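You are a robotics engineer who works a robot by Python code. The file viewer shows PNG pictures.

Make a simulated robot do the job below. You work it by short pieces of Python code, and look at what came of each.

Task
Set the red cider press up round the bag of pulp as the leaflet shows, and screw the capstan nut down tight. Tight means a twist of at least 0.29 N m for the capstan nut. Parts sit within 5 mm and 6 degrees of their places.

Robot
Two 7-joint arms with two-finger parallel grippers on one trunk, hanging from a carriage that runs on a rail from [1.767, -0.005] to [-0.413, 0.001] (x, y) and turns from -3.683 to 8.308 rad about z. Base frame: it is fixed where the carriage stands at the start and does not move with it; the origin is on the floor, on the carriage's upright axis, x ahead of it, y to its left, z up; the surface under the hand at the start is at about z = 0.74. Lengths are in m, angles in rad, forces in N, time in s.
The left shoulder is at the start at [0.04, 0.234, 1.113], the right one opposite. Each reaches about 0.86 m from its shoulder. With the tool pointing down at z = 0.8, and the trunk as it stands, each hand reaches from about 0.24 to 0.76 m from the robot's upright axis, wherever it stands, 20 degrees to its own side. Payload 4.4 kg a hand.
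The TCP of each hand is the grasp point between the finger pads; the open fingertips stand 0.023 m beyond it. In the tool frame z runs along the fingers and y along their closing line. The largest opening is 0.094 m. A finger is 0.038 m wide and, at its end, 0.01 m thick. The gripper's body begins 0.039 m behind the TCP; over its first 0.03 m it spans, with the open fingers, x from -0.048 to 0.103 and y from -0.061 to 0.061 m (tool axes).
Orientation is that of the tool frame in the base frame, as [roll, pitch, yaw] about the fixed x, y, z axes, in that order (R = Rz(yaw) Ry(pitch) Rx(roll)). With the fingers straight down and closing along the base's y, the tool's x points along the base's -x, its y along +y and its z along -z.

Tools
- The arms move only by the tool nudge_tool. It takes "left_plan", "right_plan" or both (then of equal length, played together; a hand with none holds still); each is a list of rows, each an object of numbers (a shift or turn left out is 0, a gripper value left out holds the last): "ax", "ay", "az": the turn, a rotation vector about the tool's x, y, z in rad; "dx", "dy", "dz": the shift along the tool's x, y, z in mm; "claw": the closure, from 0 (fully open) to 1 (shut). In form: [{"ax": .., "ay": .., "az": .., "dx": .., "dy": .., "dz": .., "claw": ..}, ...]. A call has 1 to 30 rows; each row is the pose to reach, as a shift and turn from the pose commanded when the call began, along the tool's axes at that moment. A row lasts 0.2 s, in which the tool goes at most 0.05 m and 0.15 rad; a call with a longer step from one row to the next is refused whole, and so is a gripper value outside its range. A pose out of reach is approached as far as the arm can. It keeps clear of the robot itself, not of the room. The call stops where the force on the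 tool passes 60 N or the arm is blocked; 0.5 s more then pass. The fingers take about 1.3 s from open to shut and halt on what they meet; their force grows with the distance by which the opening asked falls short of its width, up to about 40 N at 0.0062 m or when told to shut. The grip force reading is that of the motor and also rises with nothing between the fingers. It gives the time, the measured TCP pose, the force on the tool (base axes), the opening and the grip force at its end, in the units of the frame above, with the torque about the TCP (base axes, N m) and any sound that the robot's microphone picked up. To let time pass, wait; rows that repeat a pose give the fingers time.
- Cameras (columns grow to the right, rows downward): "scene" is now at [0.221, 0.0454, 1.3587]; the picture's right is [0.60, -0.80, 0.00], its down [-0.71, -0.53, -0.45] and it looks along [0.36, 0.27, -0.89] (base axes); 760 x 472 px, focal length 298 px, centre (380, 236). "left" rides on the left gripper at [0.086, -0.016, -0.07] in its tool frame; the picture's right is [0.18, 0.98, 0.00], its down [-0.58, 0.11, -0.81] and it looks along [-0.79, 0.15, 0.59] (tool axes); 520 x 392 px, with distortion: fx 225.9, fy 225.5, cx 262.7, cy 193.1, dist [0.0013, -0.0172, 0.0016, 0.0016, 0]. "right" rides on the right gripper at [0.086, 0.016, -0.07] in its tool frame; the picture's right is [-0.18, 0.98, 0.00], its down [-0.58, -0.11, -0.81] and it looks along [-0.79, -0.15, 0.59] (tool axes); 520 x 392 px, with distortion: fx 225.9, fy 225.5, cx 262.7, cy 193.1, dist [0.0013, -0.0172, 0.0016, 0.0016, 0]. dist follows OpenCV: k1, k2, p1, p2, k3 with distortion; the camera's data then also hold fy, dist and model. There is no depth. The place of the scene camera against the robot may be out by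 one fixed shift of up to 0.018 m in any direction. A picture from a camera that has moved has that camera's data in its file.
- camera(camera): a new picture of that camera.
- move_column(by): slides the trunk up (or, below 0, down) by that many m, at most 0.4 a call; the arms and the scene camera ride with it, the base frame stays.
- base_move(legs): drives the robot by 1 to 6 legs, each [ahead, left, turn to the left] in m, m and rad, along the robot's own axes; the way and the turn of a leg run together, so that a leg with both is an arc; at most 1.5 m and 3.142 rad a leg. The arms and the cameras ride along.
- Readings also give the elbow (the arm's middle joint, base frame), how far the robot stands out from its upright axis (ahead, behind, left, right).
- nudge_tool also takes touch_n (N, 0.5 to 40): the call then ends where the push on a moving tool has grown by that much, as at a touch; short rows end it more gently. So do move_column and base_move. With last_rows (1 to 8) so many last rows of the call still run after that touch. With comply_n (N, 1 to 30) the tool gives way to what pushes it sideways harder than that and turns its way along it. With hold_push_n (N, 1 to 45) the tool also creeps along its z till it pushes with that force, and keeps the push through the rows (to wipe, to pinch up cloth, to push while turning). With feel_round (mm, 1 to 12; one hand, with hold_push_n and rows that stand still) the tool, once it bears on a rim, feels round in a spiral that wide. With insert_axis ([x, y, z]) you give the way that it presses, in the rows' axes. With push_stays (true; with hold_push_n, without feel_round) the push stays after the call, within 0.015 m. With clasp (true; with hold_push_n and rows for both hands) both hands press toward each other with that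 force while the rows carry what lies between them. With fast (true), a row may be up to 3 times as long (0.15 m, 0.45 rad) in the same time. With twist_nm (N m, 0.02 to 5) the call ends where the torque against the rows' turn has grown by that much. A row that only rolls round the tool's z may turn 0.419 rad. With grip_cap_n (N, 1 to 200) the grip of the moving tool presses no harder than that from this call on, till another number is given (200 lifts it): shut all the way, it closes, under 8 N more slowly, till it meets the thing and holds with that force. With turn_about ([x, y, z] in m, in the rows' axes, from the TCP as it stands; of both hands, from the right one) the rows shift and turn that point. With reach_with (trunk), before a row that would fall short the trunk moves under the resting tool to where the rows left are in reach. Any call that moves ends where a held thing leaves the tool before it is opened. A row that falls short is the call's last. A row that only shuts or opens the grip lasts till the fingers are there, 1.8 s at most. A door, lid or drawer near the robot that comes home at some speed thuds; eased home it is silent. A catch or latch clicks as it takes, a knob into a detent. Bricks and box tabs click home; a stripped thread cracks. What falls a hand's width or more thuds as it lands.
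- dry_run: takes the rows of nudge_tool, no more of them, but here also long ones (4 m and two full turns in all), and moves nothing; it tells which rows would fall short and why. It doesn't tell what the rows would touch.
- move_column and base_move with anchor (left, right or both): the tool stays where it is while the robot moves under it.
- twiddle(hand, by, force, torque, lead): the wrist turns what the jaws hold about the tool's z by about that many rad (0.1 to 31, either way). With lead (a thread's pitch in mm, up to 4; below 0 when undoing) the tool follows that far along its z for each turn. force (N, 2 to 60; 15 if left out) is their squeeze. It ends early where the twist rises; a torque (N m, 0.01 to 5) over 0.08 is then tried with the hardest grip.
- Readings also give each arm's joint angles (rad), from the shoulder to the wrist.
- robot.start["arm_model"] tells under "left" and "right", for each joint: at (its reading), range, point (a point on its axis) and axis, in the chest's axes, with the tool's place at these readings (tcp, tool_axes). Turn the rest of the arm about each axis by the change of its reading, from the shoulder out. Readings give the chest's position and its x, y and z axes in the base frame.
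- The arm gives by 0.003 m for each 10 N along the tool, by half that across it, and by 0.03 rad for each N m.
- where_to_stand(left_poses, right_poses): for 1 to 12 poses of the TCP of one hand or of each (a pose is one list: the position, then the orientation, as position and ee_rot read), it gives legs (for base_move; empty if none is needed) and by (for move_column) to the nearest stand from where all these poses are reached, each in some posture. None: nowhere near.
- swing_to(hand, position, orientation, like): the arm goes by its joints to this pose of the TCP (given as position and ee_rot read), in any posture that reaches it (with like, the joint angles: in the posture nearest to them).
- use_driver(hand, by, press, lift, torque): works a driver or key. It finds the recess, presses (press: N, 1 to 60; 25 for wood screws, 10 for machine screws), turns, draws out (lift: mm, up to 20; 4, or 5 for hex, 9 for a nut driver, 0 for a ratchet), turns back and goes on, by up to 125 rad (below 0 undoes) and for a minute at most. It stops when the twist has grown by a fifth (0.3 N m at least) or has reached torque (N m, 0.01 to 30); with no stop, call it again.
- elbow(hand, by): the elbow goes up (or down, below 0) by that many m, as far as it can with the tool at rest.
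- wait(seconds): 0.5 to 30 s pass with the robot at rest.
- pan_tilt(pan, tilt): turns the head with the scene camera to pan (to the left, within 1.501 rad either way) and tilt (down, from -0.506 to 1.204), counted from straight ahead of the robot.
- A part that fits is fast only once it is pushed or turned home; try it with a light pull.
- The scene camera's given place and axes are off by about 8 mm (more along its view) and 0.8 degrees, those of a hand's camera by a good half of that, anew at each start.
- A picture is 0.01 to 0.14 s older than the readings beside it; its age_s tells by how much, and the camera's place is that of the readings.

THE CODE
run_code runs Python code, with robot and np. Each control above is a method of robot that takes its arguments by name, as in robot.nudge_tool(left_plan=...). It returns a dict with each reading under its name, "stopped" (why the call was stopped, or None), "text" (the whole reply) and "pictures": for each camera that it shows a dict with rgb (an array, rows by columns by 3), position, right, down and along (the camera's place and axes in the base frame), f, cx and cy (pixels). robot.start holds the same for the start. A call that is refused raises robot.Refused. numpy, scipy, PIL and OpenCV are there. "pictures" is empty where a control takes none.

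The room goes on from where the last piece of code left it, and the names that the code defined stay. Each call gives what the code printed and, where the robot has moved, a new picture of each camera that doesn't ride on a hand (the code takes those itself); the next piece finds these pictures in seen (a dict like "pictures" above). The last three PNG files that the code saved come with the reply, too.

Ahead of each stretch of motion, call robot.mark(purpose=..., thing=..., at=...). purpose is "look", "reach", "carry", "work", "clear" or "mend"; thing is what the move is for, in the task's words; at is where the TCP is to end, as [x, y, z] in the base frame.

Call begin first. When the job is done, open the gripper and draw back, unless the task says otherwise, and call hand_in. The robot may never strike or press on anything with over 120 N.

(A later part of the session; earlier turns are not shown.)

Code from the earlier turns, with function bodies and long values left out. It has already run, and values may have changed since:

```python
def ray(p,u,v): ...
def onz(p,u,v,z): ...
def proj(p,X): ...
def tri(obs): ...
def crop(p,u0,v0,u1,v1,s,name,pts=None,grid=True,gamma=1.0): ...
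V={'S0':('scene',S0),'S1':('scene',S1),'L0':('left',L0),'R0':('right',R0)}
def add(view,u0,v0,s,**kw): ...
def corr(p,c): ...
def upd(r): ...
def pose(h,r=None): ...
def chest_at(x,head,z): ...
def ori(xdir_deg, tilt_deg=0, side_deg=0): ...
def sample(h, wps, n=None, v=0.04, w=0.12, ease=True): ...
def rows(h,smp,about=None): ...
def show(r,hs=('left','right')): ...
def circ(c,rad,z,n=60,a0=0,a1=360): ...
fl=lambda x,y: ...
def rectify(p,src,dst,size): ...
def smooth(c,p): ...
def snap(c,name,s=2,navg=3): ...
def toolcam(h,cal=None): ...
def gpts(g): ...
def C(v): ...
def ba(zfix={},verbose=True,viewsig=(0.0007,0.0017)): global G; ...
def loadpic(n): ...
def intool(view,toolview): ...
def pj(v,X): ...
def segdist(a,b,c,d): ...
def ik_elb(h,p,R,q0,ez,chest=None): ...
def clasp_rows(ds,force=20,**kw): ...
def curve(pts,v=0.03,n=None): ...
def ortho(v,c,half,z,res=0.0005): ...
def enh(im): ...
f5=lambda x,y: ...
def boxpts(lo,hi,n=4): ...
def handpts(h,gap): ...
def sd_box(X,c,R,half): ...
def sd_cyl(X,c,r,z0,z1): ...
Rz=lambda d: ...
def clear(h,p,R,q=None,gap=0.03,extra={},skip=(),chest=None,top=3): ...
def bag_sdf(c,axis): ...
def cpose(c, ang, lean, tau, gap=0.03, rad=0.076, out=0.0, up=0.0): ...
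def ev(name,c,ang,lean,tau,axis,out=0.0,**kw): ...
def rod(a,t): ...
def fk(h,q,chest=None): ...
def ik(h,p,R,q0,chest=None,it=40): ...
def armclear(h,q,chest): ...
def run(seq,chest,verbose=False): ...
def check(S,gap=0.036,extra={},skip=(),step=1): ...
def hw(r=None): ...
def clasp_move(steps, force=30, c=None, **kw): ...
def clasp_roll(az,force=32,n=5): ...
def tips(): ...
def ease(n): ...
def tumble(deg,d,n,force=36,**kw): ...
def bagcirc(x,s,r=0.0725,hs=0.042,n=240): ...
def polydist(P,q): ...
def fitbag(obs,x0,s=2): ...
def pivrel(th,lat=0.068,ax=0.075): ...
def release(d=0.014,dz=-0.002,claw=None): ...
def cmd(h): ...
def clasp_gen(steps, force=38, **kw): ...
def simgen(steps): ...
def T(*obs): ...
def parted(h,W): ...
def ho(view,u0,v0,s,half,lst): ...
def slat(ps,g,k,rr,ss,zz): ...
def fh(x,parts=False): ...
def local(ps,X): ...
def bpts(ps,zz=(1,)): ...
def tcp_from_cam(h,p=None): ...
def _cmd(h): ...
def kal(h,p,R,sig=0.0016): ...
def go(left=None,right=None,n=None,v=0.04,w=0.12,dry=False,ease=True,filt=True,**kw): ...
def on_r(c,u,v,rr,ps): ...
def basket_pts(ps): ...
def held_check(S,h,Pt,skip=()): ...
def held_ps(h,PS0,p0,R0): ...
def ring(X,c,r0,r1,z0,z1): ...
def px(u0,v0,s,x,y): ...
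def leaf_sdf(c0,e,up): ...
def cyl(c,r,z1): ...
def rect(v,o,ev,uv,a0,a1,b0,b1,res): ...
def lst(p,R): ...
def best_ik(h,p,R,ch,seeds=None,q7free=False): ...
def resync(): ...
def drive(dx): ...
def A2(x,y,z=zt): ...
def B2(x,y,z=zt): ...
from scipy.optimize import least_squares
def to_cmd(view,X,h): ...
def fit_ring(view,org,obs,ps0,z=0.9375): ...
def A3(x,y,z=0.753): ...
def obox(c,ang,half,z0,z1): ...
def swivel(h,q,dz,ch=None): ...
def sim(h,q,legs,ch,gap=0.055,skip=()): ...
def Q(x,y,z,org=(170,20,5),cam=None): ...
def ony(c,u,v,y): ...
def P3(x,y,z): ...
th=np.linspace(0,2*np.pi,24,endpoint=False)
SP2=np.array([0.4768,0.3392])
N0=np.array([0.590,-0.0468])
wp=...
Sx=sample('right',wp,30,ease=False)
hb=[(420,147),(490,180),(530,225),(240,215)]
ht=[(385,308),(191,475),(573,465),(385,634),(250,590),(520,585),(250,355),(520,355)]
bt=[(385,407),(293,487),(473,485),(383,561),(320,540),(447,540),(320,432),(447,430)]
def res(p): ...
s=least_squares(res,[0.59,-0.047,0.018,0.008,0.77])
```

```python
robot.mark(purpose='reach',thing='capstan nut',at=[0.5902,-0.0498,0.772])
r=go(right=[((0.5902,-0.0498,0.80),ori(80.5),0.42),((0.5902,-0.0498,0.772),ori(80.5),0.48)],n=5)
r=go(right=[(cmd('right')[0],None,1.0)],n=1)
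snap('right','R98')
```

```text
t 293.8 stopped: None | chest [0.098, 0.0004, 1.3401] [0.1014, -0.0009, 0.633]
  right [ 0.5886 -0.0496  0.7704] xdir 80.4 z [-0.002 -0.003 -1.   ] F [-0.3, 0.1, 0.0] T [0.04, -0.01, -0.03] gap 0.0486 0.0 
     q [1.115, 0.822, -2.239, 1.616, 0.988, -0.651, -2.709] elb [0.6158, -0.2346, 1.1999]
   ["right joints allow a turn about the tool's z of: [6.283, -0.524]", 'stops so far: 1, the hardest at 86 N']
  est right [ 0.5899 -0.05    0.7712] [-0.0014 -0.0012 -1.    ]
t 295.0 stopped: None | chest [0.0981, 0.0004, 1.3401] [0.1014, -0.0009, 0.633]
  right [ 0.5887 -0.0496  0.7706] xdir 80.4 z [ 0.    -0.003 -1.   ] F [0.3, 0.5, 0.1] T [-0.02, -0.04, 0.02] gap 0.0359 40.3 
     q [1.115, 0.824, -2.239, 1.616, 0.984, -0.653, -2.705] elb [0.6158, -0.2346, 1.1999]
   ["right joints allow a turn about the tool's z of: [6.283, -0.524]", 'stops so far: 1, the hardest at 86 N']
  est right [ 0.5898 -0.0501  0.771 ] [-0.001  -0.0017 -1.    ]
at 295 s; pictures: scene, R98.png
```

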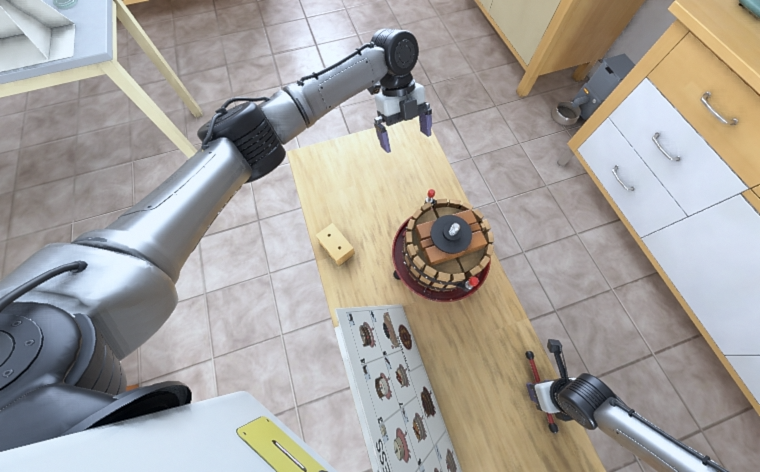

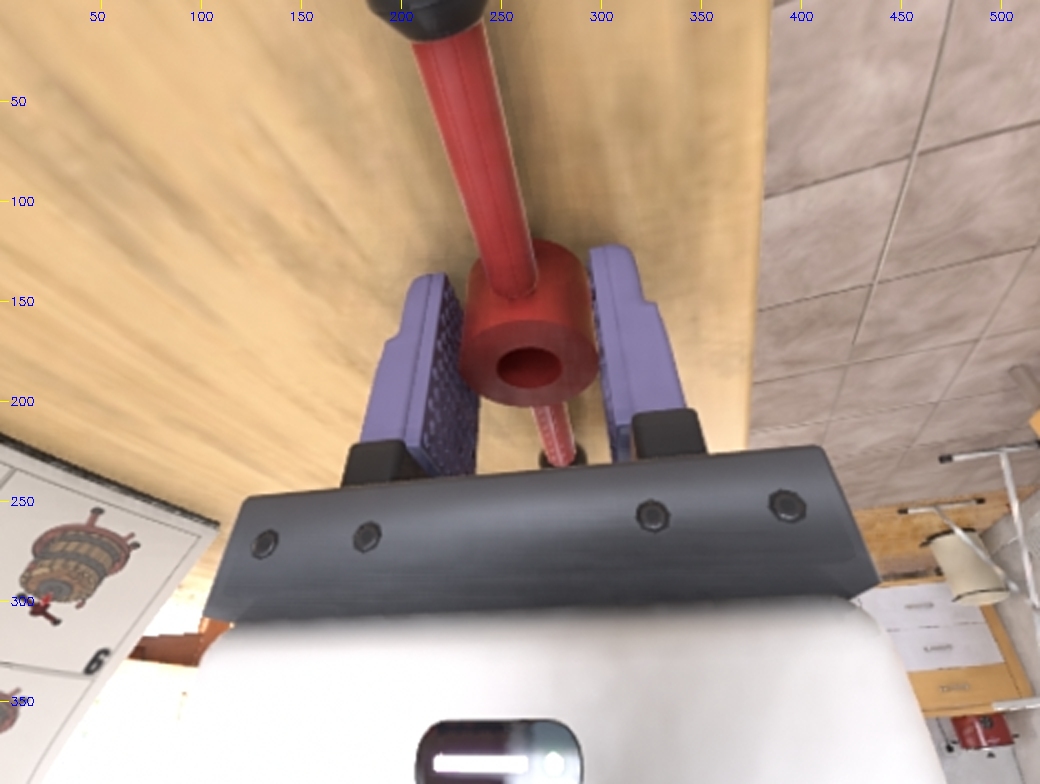

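```python
crop(V['R98'][1],215,110,315,215,9,'c1.png',gamma=0.7)
p0,R0=cmd('right')
wp=[((p0[0],p0[1],0.82),ori(80.5),None),((0.58,0.0,0.95),ori(83),None),((0.54,0.14,1.045),ori(87),None),((0.49,0.29,1.06),ori(91),None),((SP2[0],SP2[1],1.046),ori(92),None)]
S={'right':sample('right',wp,80)}
Nt=np.r_[np.c_[np.linspace(-0.09,0.09,19),np.zeros(19),np.full(19,0.021)],np.c_[0.018*np.cos(th),0.018*np.sin(th),np.full(24,0.032)]]
check(S,0.036,skip=('nut',)); print(held_check(S,'right',Nt,skip=('nut','table')))
```

```text
right min [(0.012, 'fing', 'table', 0), (0.023, 'fing', 'spindle', 79), (0.064, 'hold', 'table', 0), (0.067, 'fing', 'pin2', 57), (0.067, 'fing', 'washer', 79)] limit margin 0.26 err 0.1 q [ 1.54  0.11 -1.91  1.48  1.57 -1.23 -2.74] elb [0.5778 0.0481 1.3177]
[('spindle', (0.0143, 77)), ('washer', (0.0575, 79)), ('pin2', (0.06, 61)), ('pin1', (0.0616, 79)), ('b1', (0.062, 79)), ('b2', (0.062, 79))]
None
at 295 s; pictures: c1.png
```

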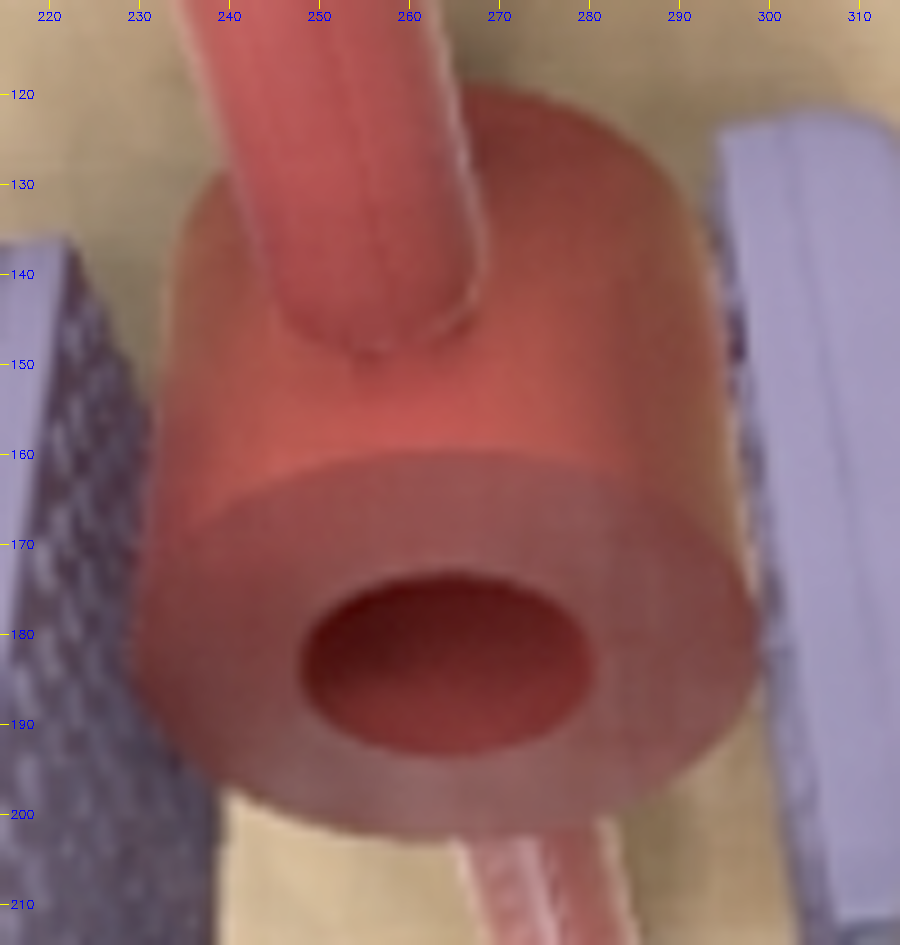

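```python
def fitn(org,hb,ht,bt,zb=None):
    def res(p):
        cx,cy,rb,zh=p; out=[]
        for pts,z,rr in((hb,zh+0.030,0.018),(ht,zh,0.018),(bt,zh,rb)):
            for x,y in pts:
                X=Q(x,y,z,org=org); out.append((np.hypot(X[0]-cx,X[1]-cy)-rr)*1000)
        return out
    s=least_squares(res,[0,0,0.0085,0.002]); return s.x.round(4),np.round(s.fun,1)
print(fitn((215,110,9),[(480,86),(580,108),(660,165),(195,205)],[(445,449),(130,660),(762,645),(445,843),(250,803),(640,797),(230,510),(660,495)],[(450,569),(299,667),(596,663),(448,759),(345,735),(552,733),(345,598),(552,595)]))
robot.mark(purpose='carry',thing='capstan nut',at=[SP2[0],SP2[1],1.031])
r=go(right=wp,n=22)
snap('right','R99'); snap('left','L99')
crop(V['L99'][1],195,150,285,245,10,'c2.png')
```

```text
(array([-0.0003, -0.    ,  0.0087,  0.0018]), array([-0. ,  0.2,  0. ,  0. , -0.1,  0.1, -0.1, -0.1,  0.1, -0.3, -0.3,  0.1,  0.1, -0.1, -0.1,  0.1,  0. ,  0.1, -0.1,  0. ]))
t 299.8 stopped: None | chest [0.1, -0.0007, 1.3416] [0.1014, -0.0009, 0.633]
  right [0.4755 0.3394 1.0452] xdir 92.0 z [ 0.005  0.002 -1.   ] F [-0.4, 0.9, -3.9] T [0.01, 0.04, 0.0] gap 0.0359 40.3 
     q [1.527, 0.105, -1.902, 1.475, 1.552, -1.234, -2.733] elb [0.5815, 0.0491, 1.3146]
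   ["right joints allow a turn about the tool's z of: [5.76, -0.175]", 'stops so far: 1, the hardest at 86 N']
  est right [0.4767 0.3393 1.0451] [ 0.0029  0.0009 -1.    ]
at 300 s; pictures: scene, R99.png, L99.png, c2.png
```

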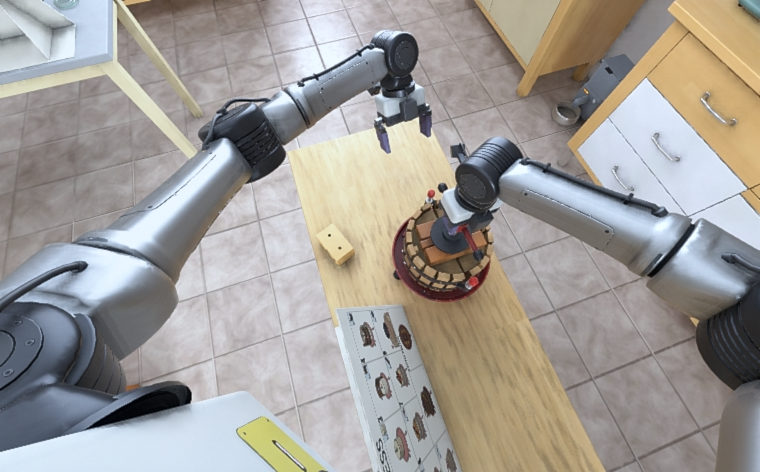

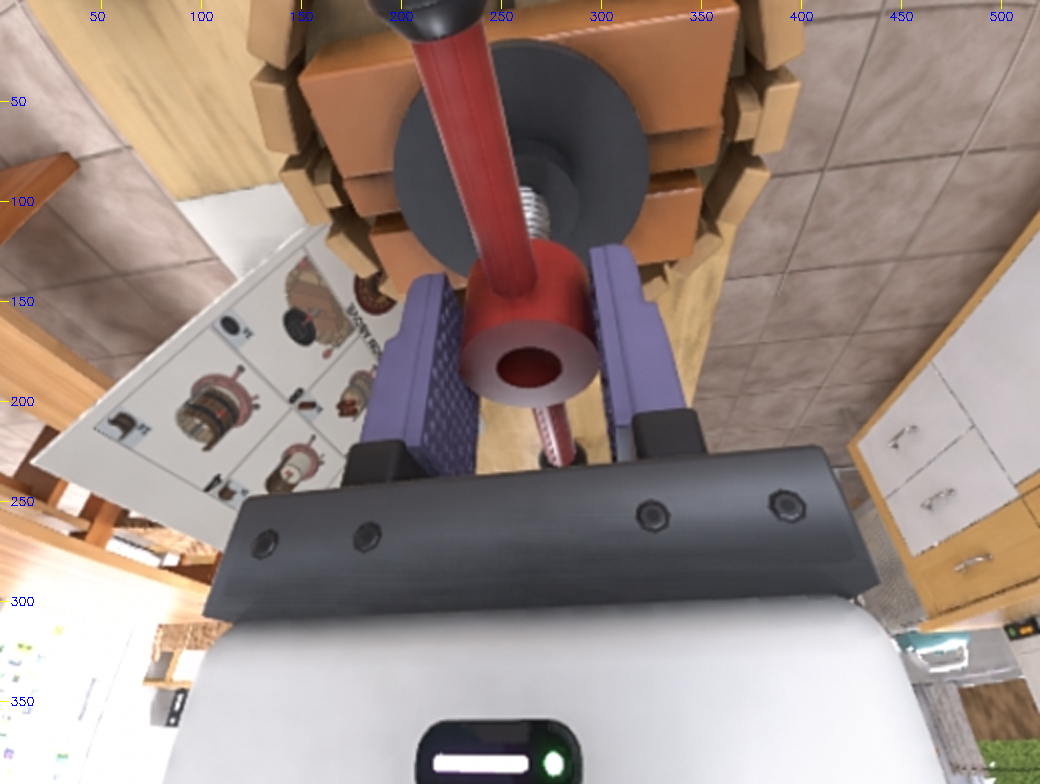

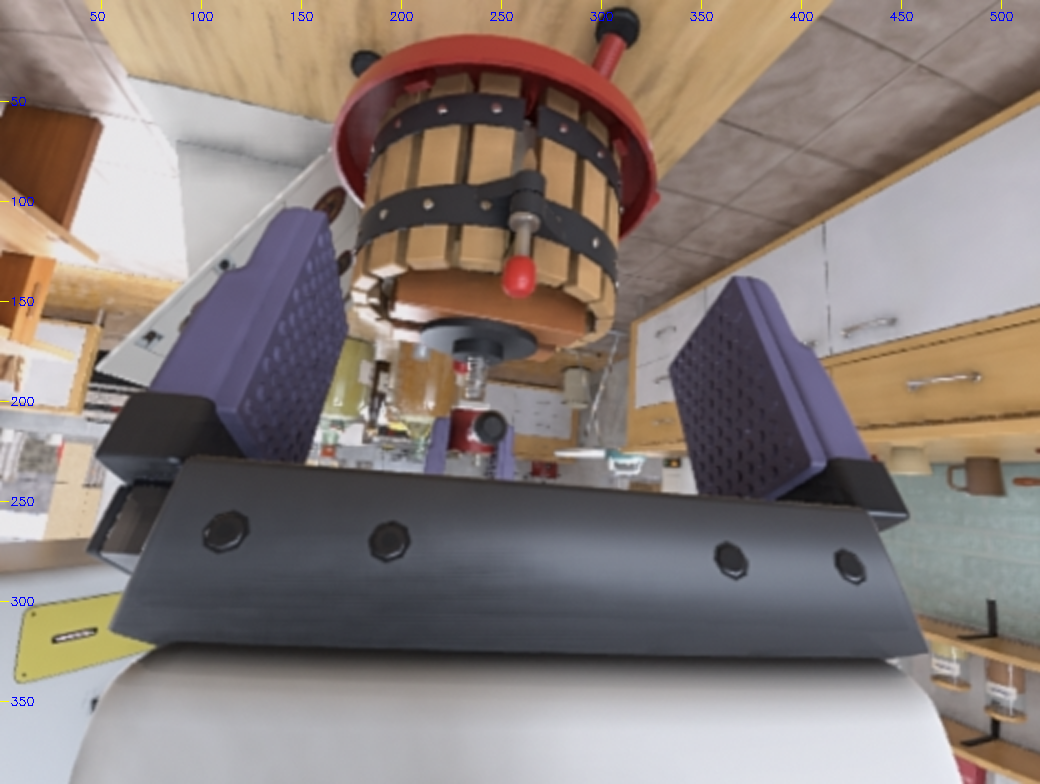

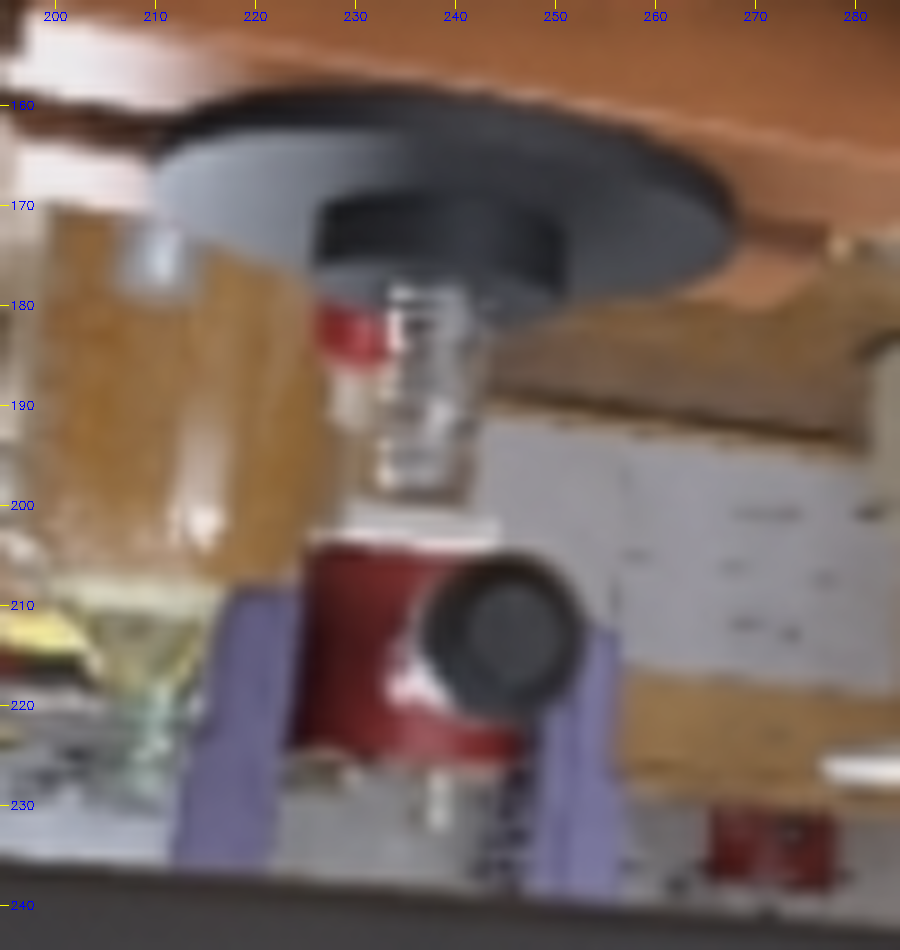

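```python
crop(V['R99'][1],185,10,340,150,7,'c1.png',gamma=0.7)
```

```text
at 300 s; pictures: c1.png
```

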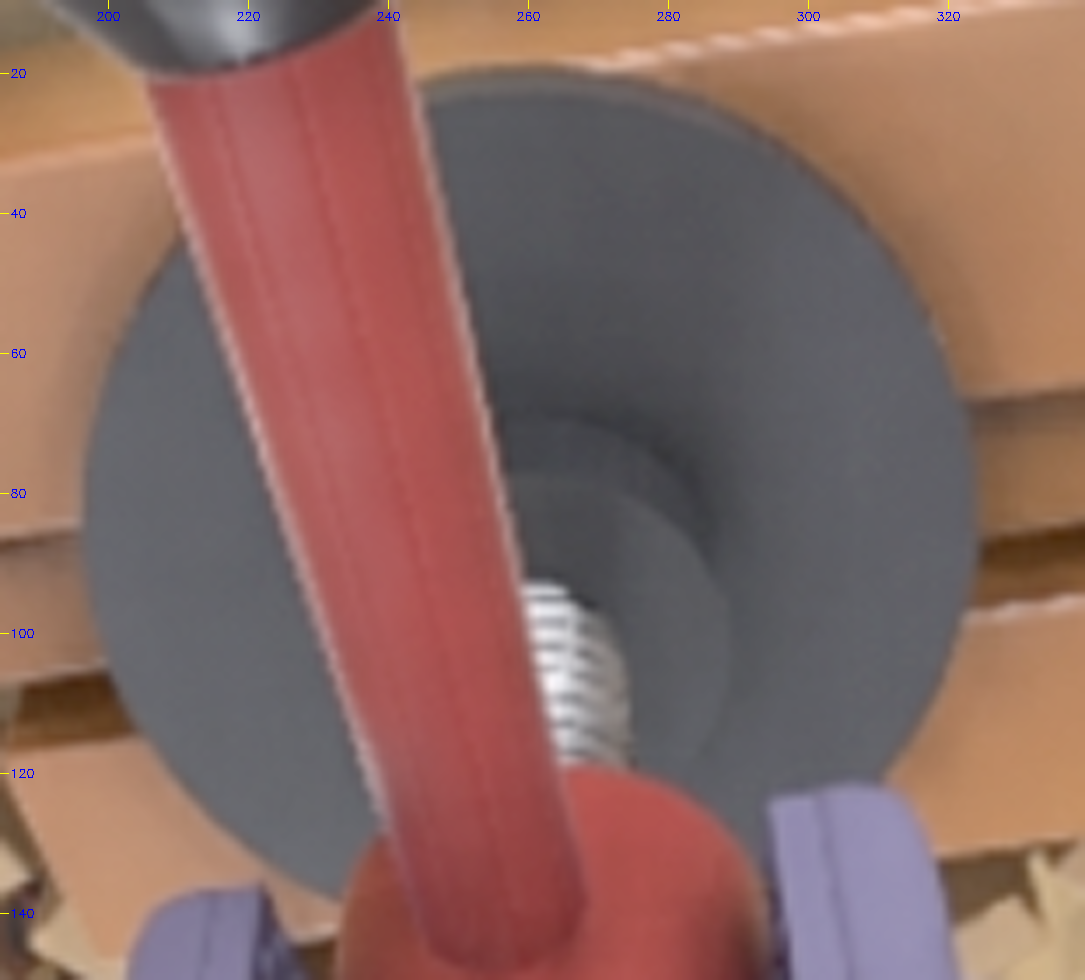

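```python
pts=[(540,88),(650,97),(750,137),(850,215),(930,330),(978,500),(950,660),(890,770),(82,520),(110,360),(170,255),(110,680),(200,815),(310,895)]
def res(p):
    return [(np.hypot(*(Q(x,y,p[2],org=(185,10,7))[:2]-p[:2]))-0.0465)*1000 for x,y in pts]
s=least_squares(res,[0,0,0.088]); print(s.x.round(4),np.round(s.fun,1))
for z in (0.087,0.0886,0.09):
    s=least_squares(lambda p:[(np.hypot(*(Q(x,y,z,org=(185,10,7))[:2]-p[:2]))-p[2])*1000 for x,y in pts],[0,0,0.046]); print(z,s.x.round(4))
```

```text
[-0.0008 -0.0022  0.085 ] [-0.   0.5  0.4  0.1 -0.3 -0.  -0.3 -0.2 -0.6 -0.3 -0.1  0.   0.4  0.4]
0.087 [-0.0019 -0.0025  0.0471]
0.0886 [-0.0028 -0.0026  0.0476]
0.09 [-0.0036 -0.0028  0.048 ]
at 300 s; pictures: none, as the robot has not moved
```

```python
a=Q(628,700,0.0,org=(185,10,7)); b=Q(628,700,0.1,org=(185,10,7)); d=(b-a)[:2]; d/=np.linalg.norm(d); print('edge dist',a[0]*d[1]-a[1]*d[0])
r=go(right=[((SP2[0]-0.0004,SP2[1]-0.0003,1.022),ori(92),None)],n=8,touch_n=5,ease=False)
snap('right','R100'); snap('left','L100')
crop(V['L100'][1],195,150,285,245,10,'c2.png')
crop(V['R100'][1],185,40,340,220,6,'c1.png',gamma=0.7)
```

```text
edge dist 0.007704707372095988
t 301.8 stopped: None | chest [0.1, -0.0009, 1.3416] [0.1014, -0.0009, 0.633]
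  right [0.4767 0.3374 1.0223] xdir 92.0 z [ 0.005  0.002 -1.   ] F [-0.1, 0.8, -3.7] T [0.0, 0.03, 0.03] gap 0.0359 39.8 
     q [1.489, 0.099, -1.918, 1.452, 1.52, -1.21, -2.735] elb [0.5775, 0.0479, 1.3029]
   ["right joints allow a turn about the tool's z of: [5.76, -0.175]", 'stops so far: 1, the hardest at 86 N']
  est right [0.4768 0.3381 1.0219] [ 0.0031  0.0018 -1.    ]
at 302 s; pictures: scene, L100.png, c2.png, c1.png
```

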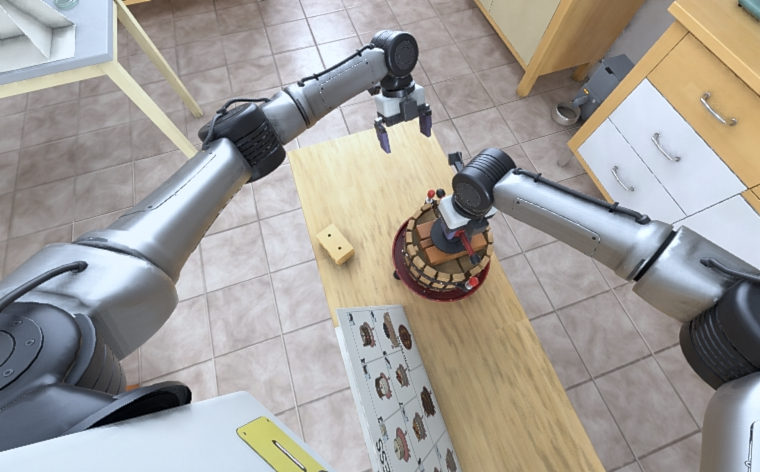

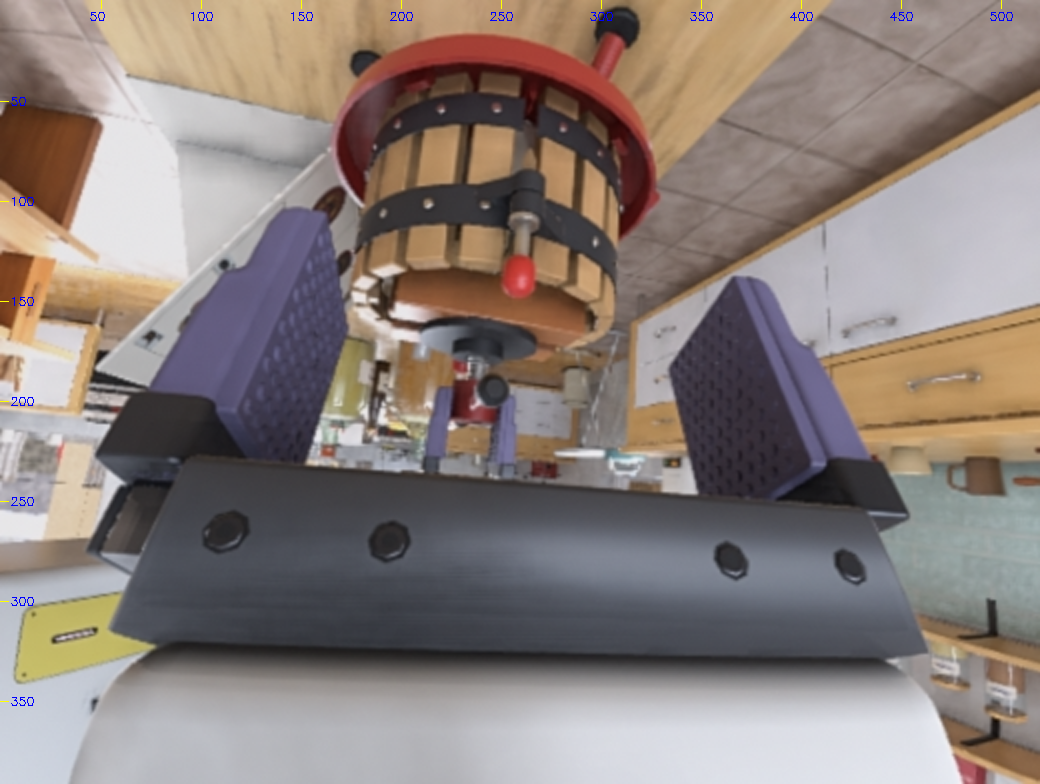

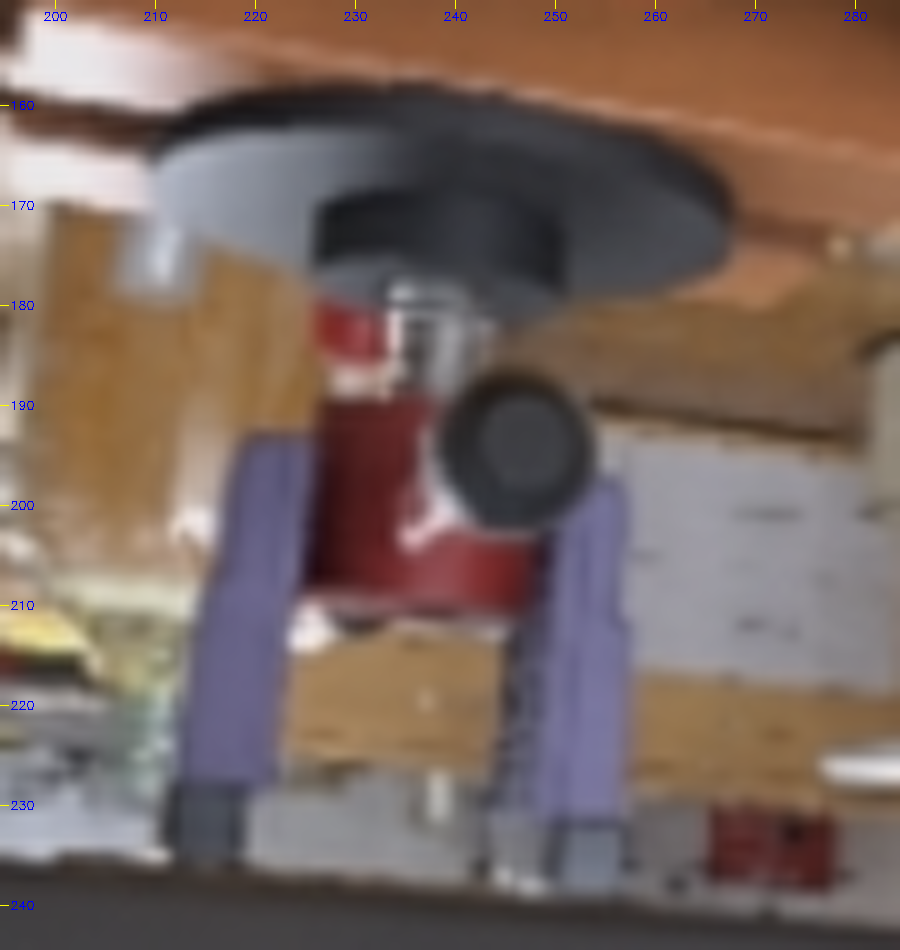

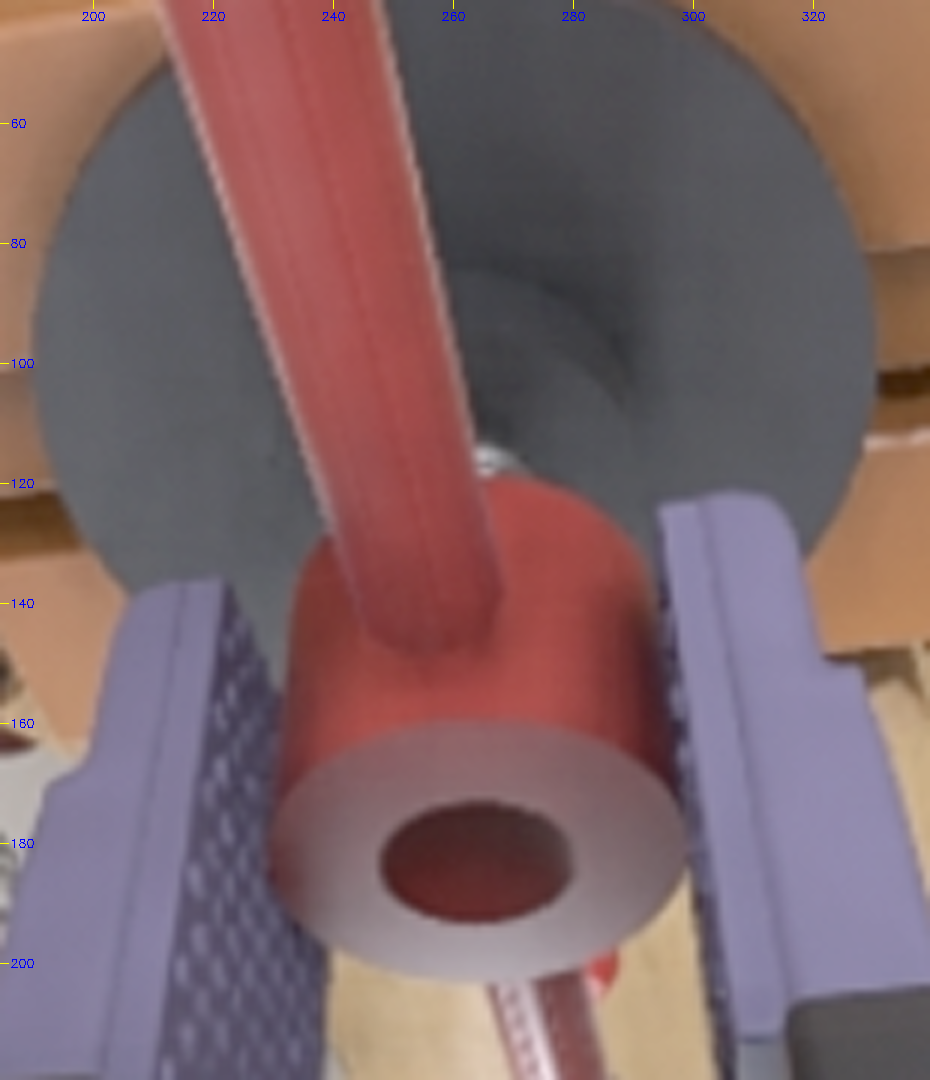

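```python
p0,R0=cmd('right')
r=go(right=[((p0[0],p0[1],1.002),ori(92),None)],n=8,touch_n=5,ease=False)
snap('right','R101'); snap('left','L101')
crop(V['L101'][1],195,150,285,245,10,'c2.png')
crop(V['R101'][1],185,40,340,220,6,'c1.png',gamma=0.7)
```

```text
t 303.0 stopped: stopped in row 4 (right hand): the force on the tool changed by as much as was asked; the commanded pose now lies on the row's line, as far along as the tool got | chest [0.1002, -0.0008, 1.3415] [0.1014, -0.0009, 0.633]
  right [0.4756 0.3379 1.0199] xdir 91.9 z [-0.002 -0.001 -1.   ] F [0.5, 0.0, -2.8] T [-0.12, 0.04, 0.05] gap 0.0359 40.1 
     q [1.482, 0.098, -1.915, 1.445, 1.524, -1.211, -2.744] elb [0.576, 0.0499, 1.298]
   ["right joints allow a turn about the tool's z of: [5.76, -0.175]", 'stops so far: 1, the hardest at 86 N', "stopped in row 4 (right hand): the force on the tool changed by as much as was asked; the commanded pose now lies on the row's line, as far along as the tool got"]
  est right [0.477  0.3377 1.0197] [-0.0016 -0.0012 -1.    ]
at 303 s; pictures: scene, L101.png, c2.png, c1.png
```

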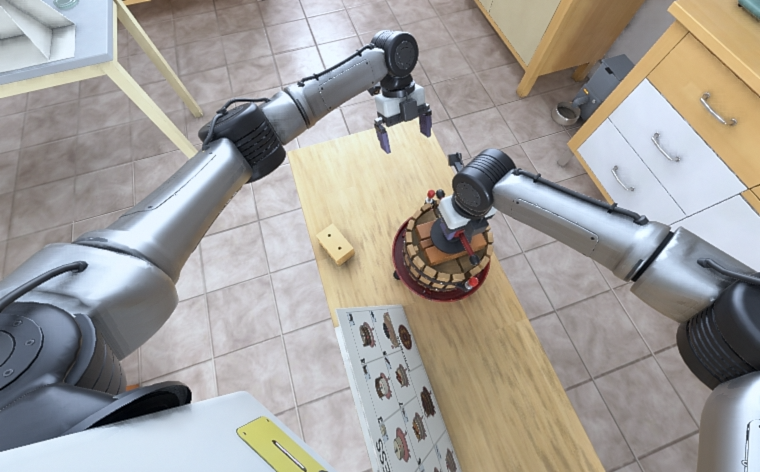

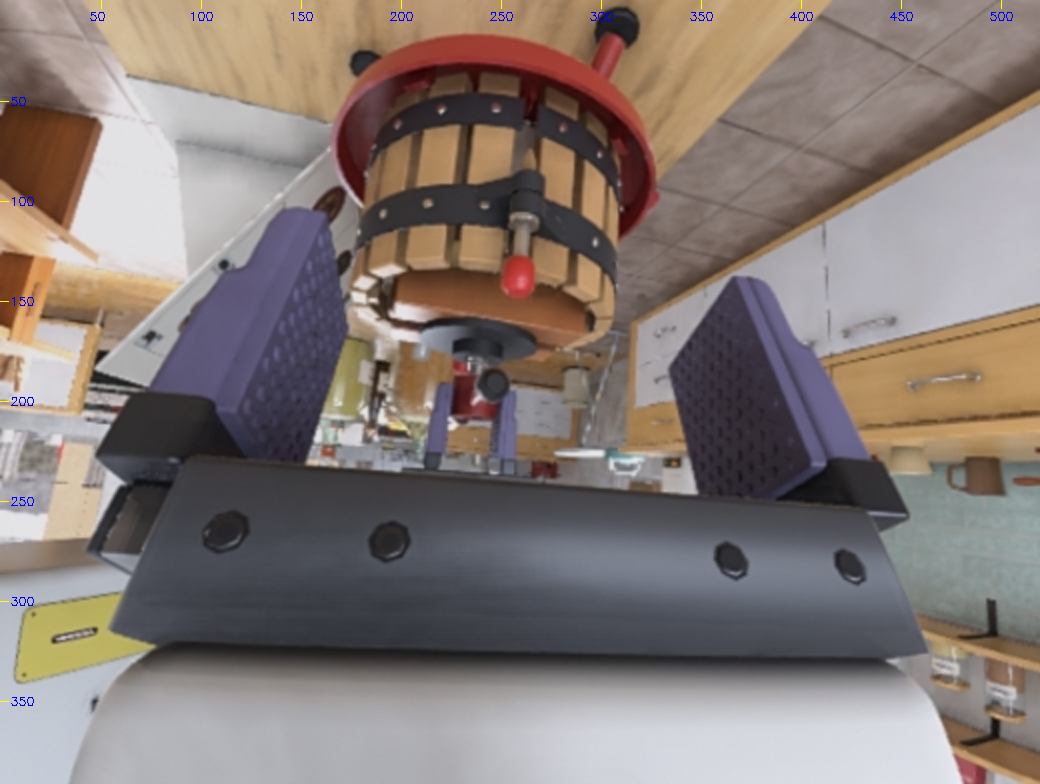

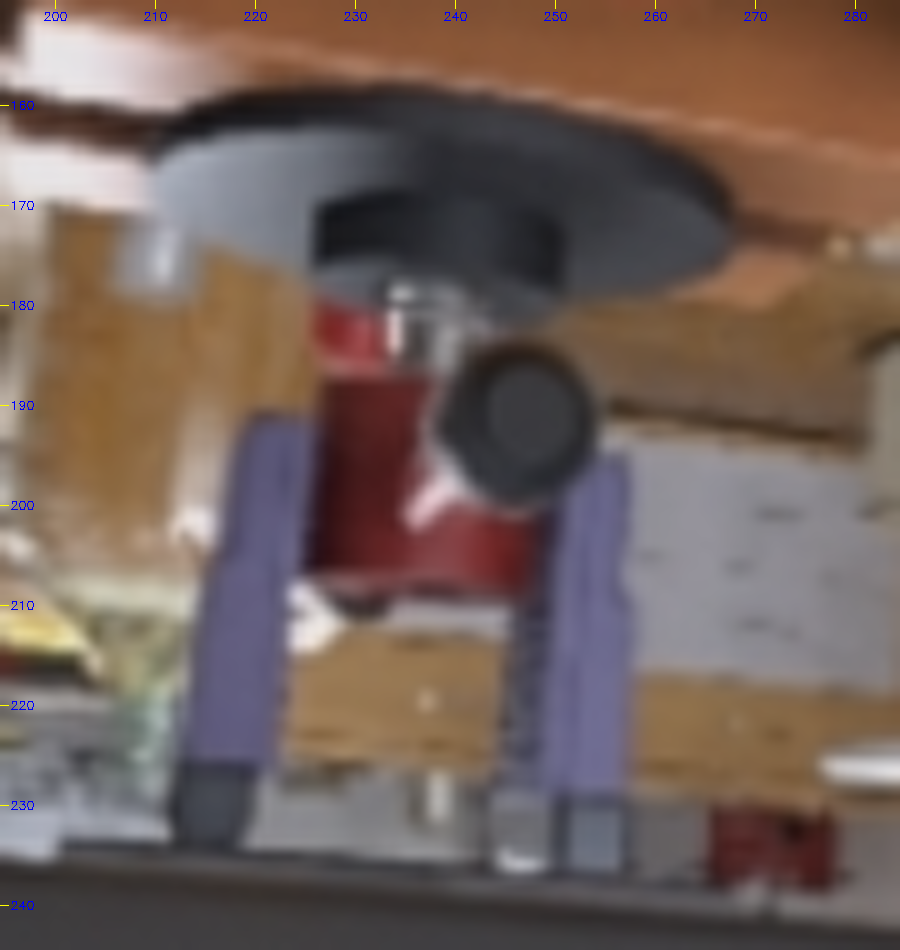

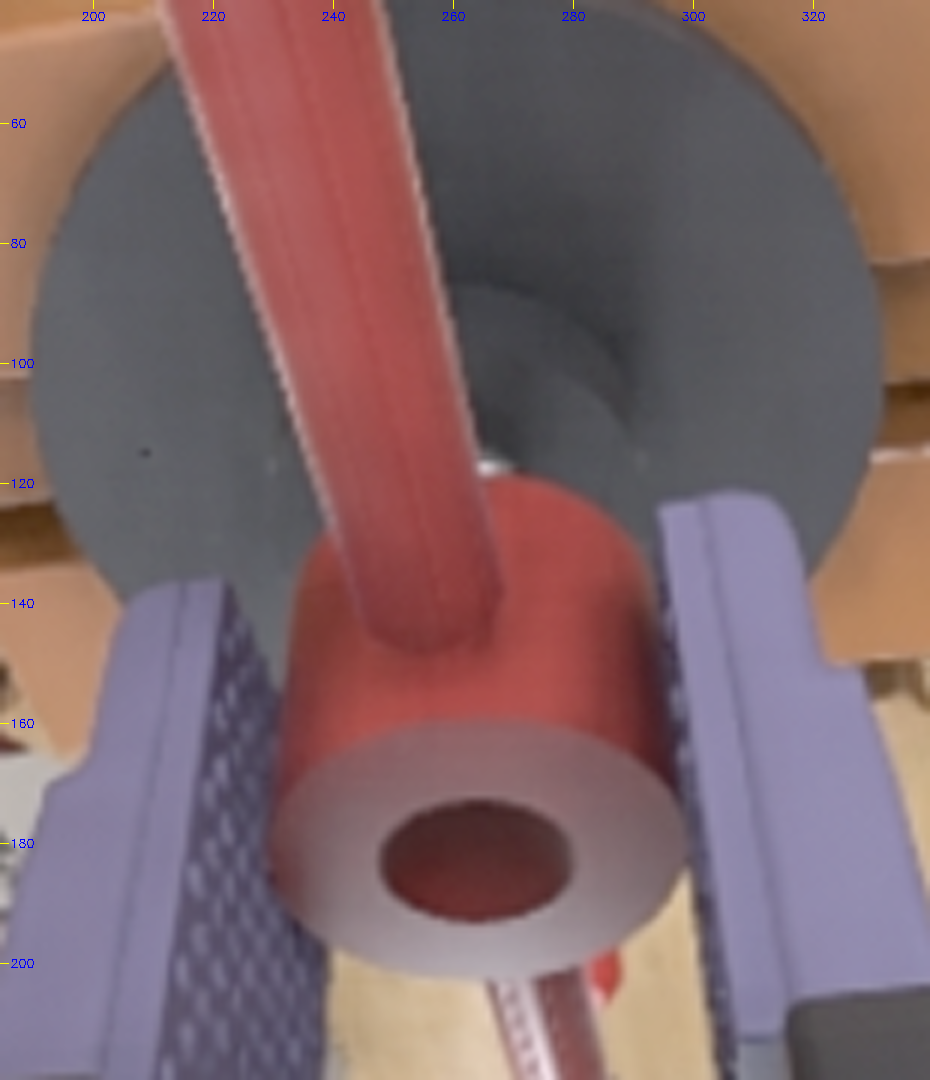

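```python
robot.mark(purpose='work',thing='capstan nut',at=[0.477,0.338,1.015])
rows=[dict(az=a) for a in np.r_[0.15,0.4,np.arange(0.75,5.66,0.35)]]
print(len(rows),rows[-1])
r=upd(robot.nudge_tool(right_plan=rows,hold_push_n=5,twist_nm=0.25))
show(r,['right']); print(r['text'][:200]); print([l for l in r['text'].split('\n') if 'sound' in l.lower() or 'heard' in l.lower()])
snap('right','R102'); snap('left','L102')
crop(V['L102'][1],175,140,305,245,8,'c2.png')
```

```text
17 {'az': np.float64(5.650000000000001)}
t 307.0 stopped: None | chest [0.1003, -0.0008, 1.3416] [0.1014, -0.0009, 0.633]
  right [0.4769 0.3383 1.0163] xdir 128.2 z [ 0.001 -0.003 -1.   ] F [1.0, -1.5, 0.4] T [0.0, -0.04, -0.07] gap 0.0359 40.5 
     q [1.117, 0.129, -1.41, 1.436, 1.112, -1.604, 2.805] elb [0.5545, 0.0214, 1.186]
   ["right joints allow a turn about the tool's z of: [0.524, -5.76]", 'stops so far: 1, the hardest at 86 N']
time: 307.0
left_position: [0.4484, 0.5798, 1.0348]
left_ee_rot: [-3.14, 0.45, 1.695]
left_ft_force: [0.0, -0.9, -0.8]
left_ft_torque: [-0.05, 0.03, -0.01]
left_finger_gap: 0.0937
left_grasp_force: 0.
[]
at 307 s; pictures: scene, R102.png, L102.png, c2.png
```

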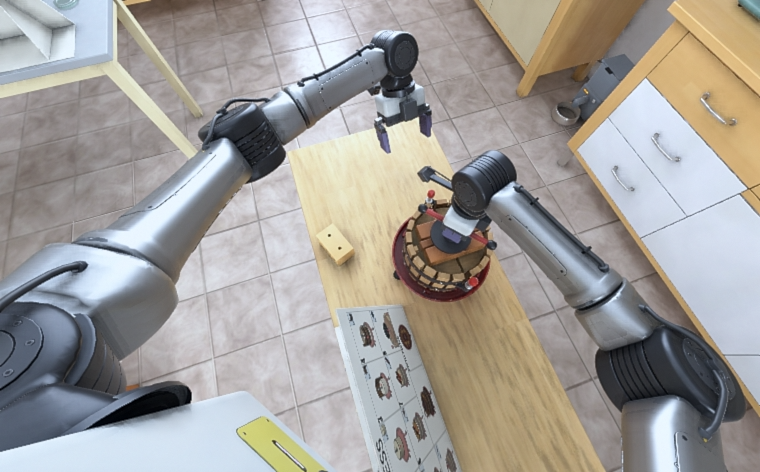

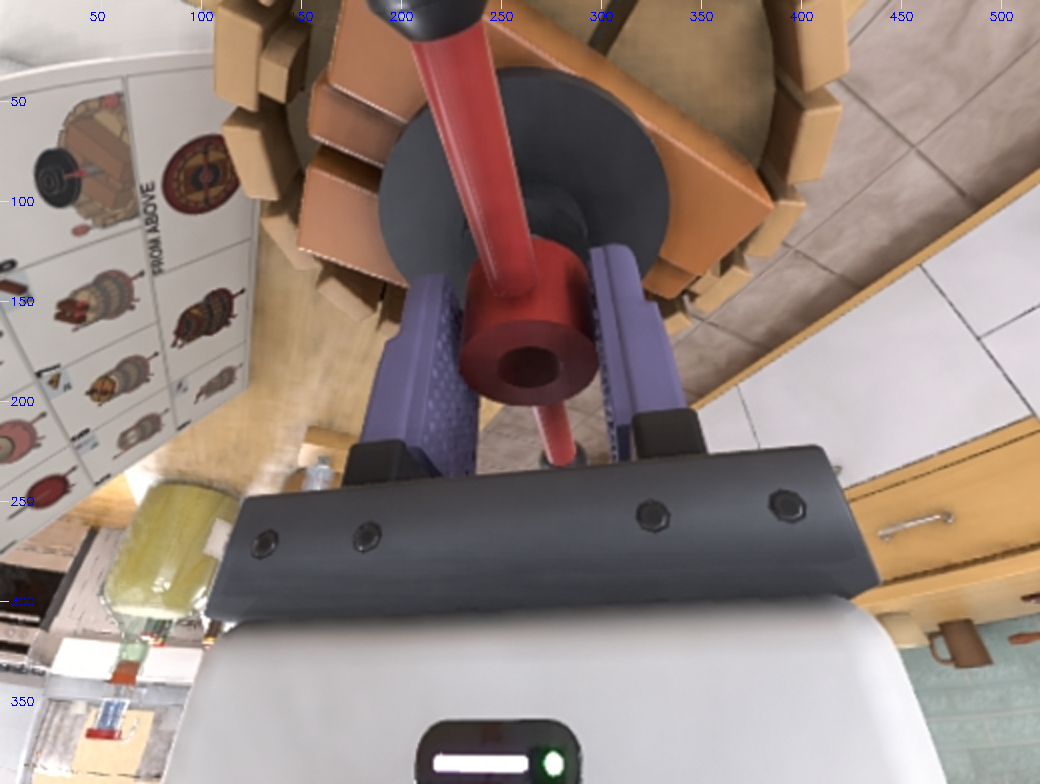

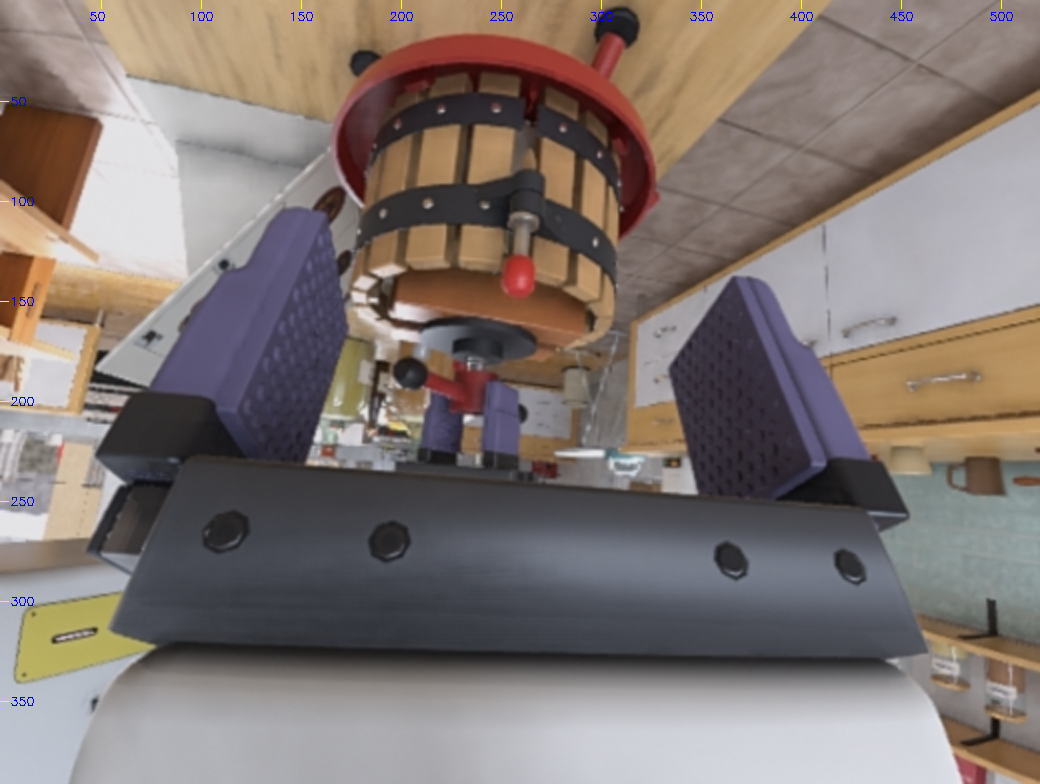

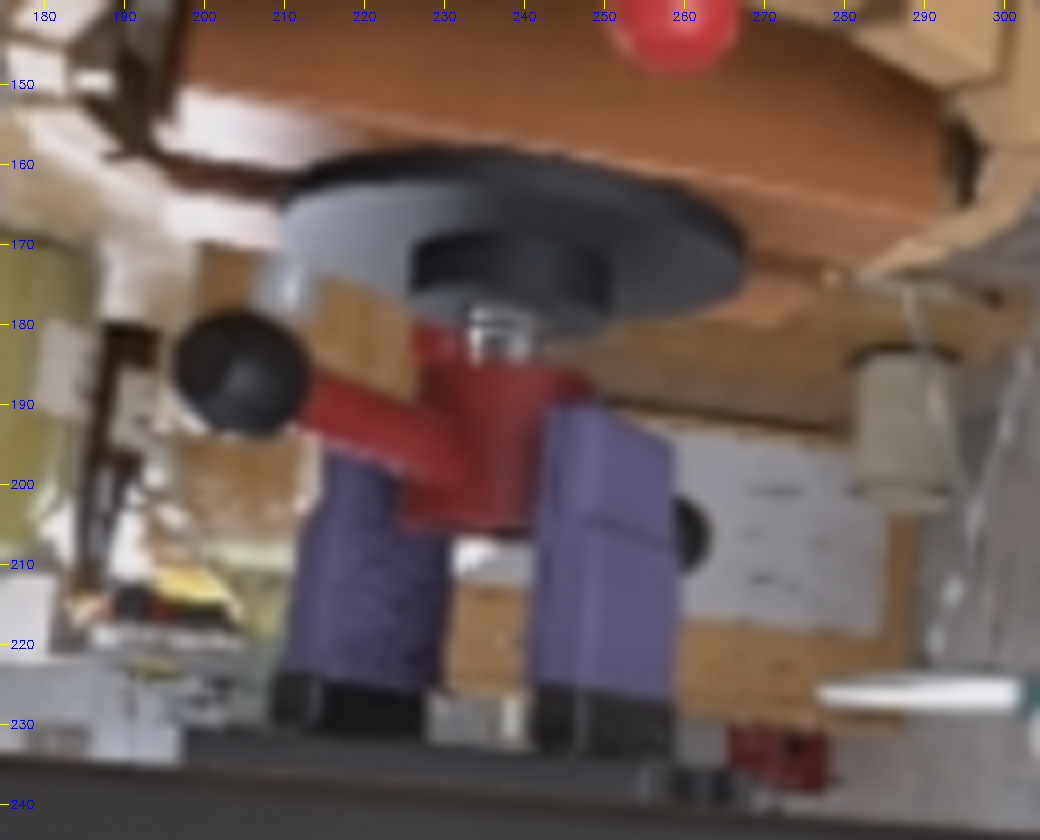

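```python
resync()
from scipy.spatial.transform import Rotation as Rot_
CEN=np.array([0.4768,0.3388])
def rows_from(poses,h='right'):
    p0,R0=cmd(h); out=[]
    for p,R,c in poses:
        d=R0.inv().apply(np.array(p)-p0)*1000; a=(R0.inv()*R).as_rotvec()
        out.append(dict(dx=float(d[0]),dy=float(d[1]),dz=float(d[2]),ax=float(a[0]),ay=float(a[1]),az=float(a[2]),claw=float(c)))
    return out
def circ(phi,z,r=0.06): return (CEN[0]+r*np.cos(np.radians(phi)),CEN[1]+r*np.sin(np.radians(phi)),z)
p0,R0=cmd('right'); print(p0)
x0=128.2
P1=[(p0,R0,0.5),((p0[0],p0[1],1.034),ori(x0),0.5),((p0[0],p0[1],1.048),ori(x0+2),0.5),(circ(222,1.051,0.022),ori(x0+8),0.7),(circ(218,1.048,0.048),ori(x0+15),0.97),(circ(208,1.036),ori(x0+22),0.97),(circ(194,1.022),ori(x0+29),0.97)]
phi=194; xd=x0+29
steps=[17,20,23]+[27]*18+[20,11]
for s_ in steps:
    phi-=s_; xd+=6.5
    P1.append((circ(phi,1.015-0.004*max(0,148-phi)/360),ori(xd),0.97))
print(len(P1),phi,xd,P1[-1][0])
S={'right':[(np.array(p),R,c) for p,R,c in P1]}
print(len(Sx[0]))
check(S,0.01,skip=('nut',))
rows=rows_from(P1)
print(robot.dry_run(right_plan=rows)['text'][:300])
```

```text
[0.4778 0.3386 1.0165]
30 -383 306.7 (np.float64(0.5320302912071464), np.float64(0.3153561322906436), 1.0090999999999999)
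3
right min [(-0.001, 'fing', 'spindle', 0), (0.03, 'fing', 'washer', 27), (0.032, 'fing', 'pin2', 17), (0.035, 'fing', 'b1', 26), (0.035, 'fing', 'b2', 27)] limit margin 0.19 err 0.1 q [ 1.32  0.23 -1.69  1.42  1.35 -1.36 -0.35] elb [0.5926 0.0025 1.2444]
every row is in reach
at 307 s; pictures: scene
```

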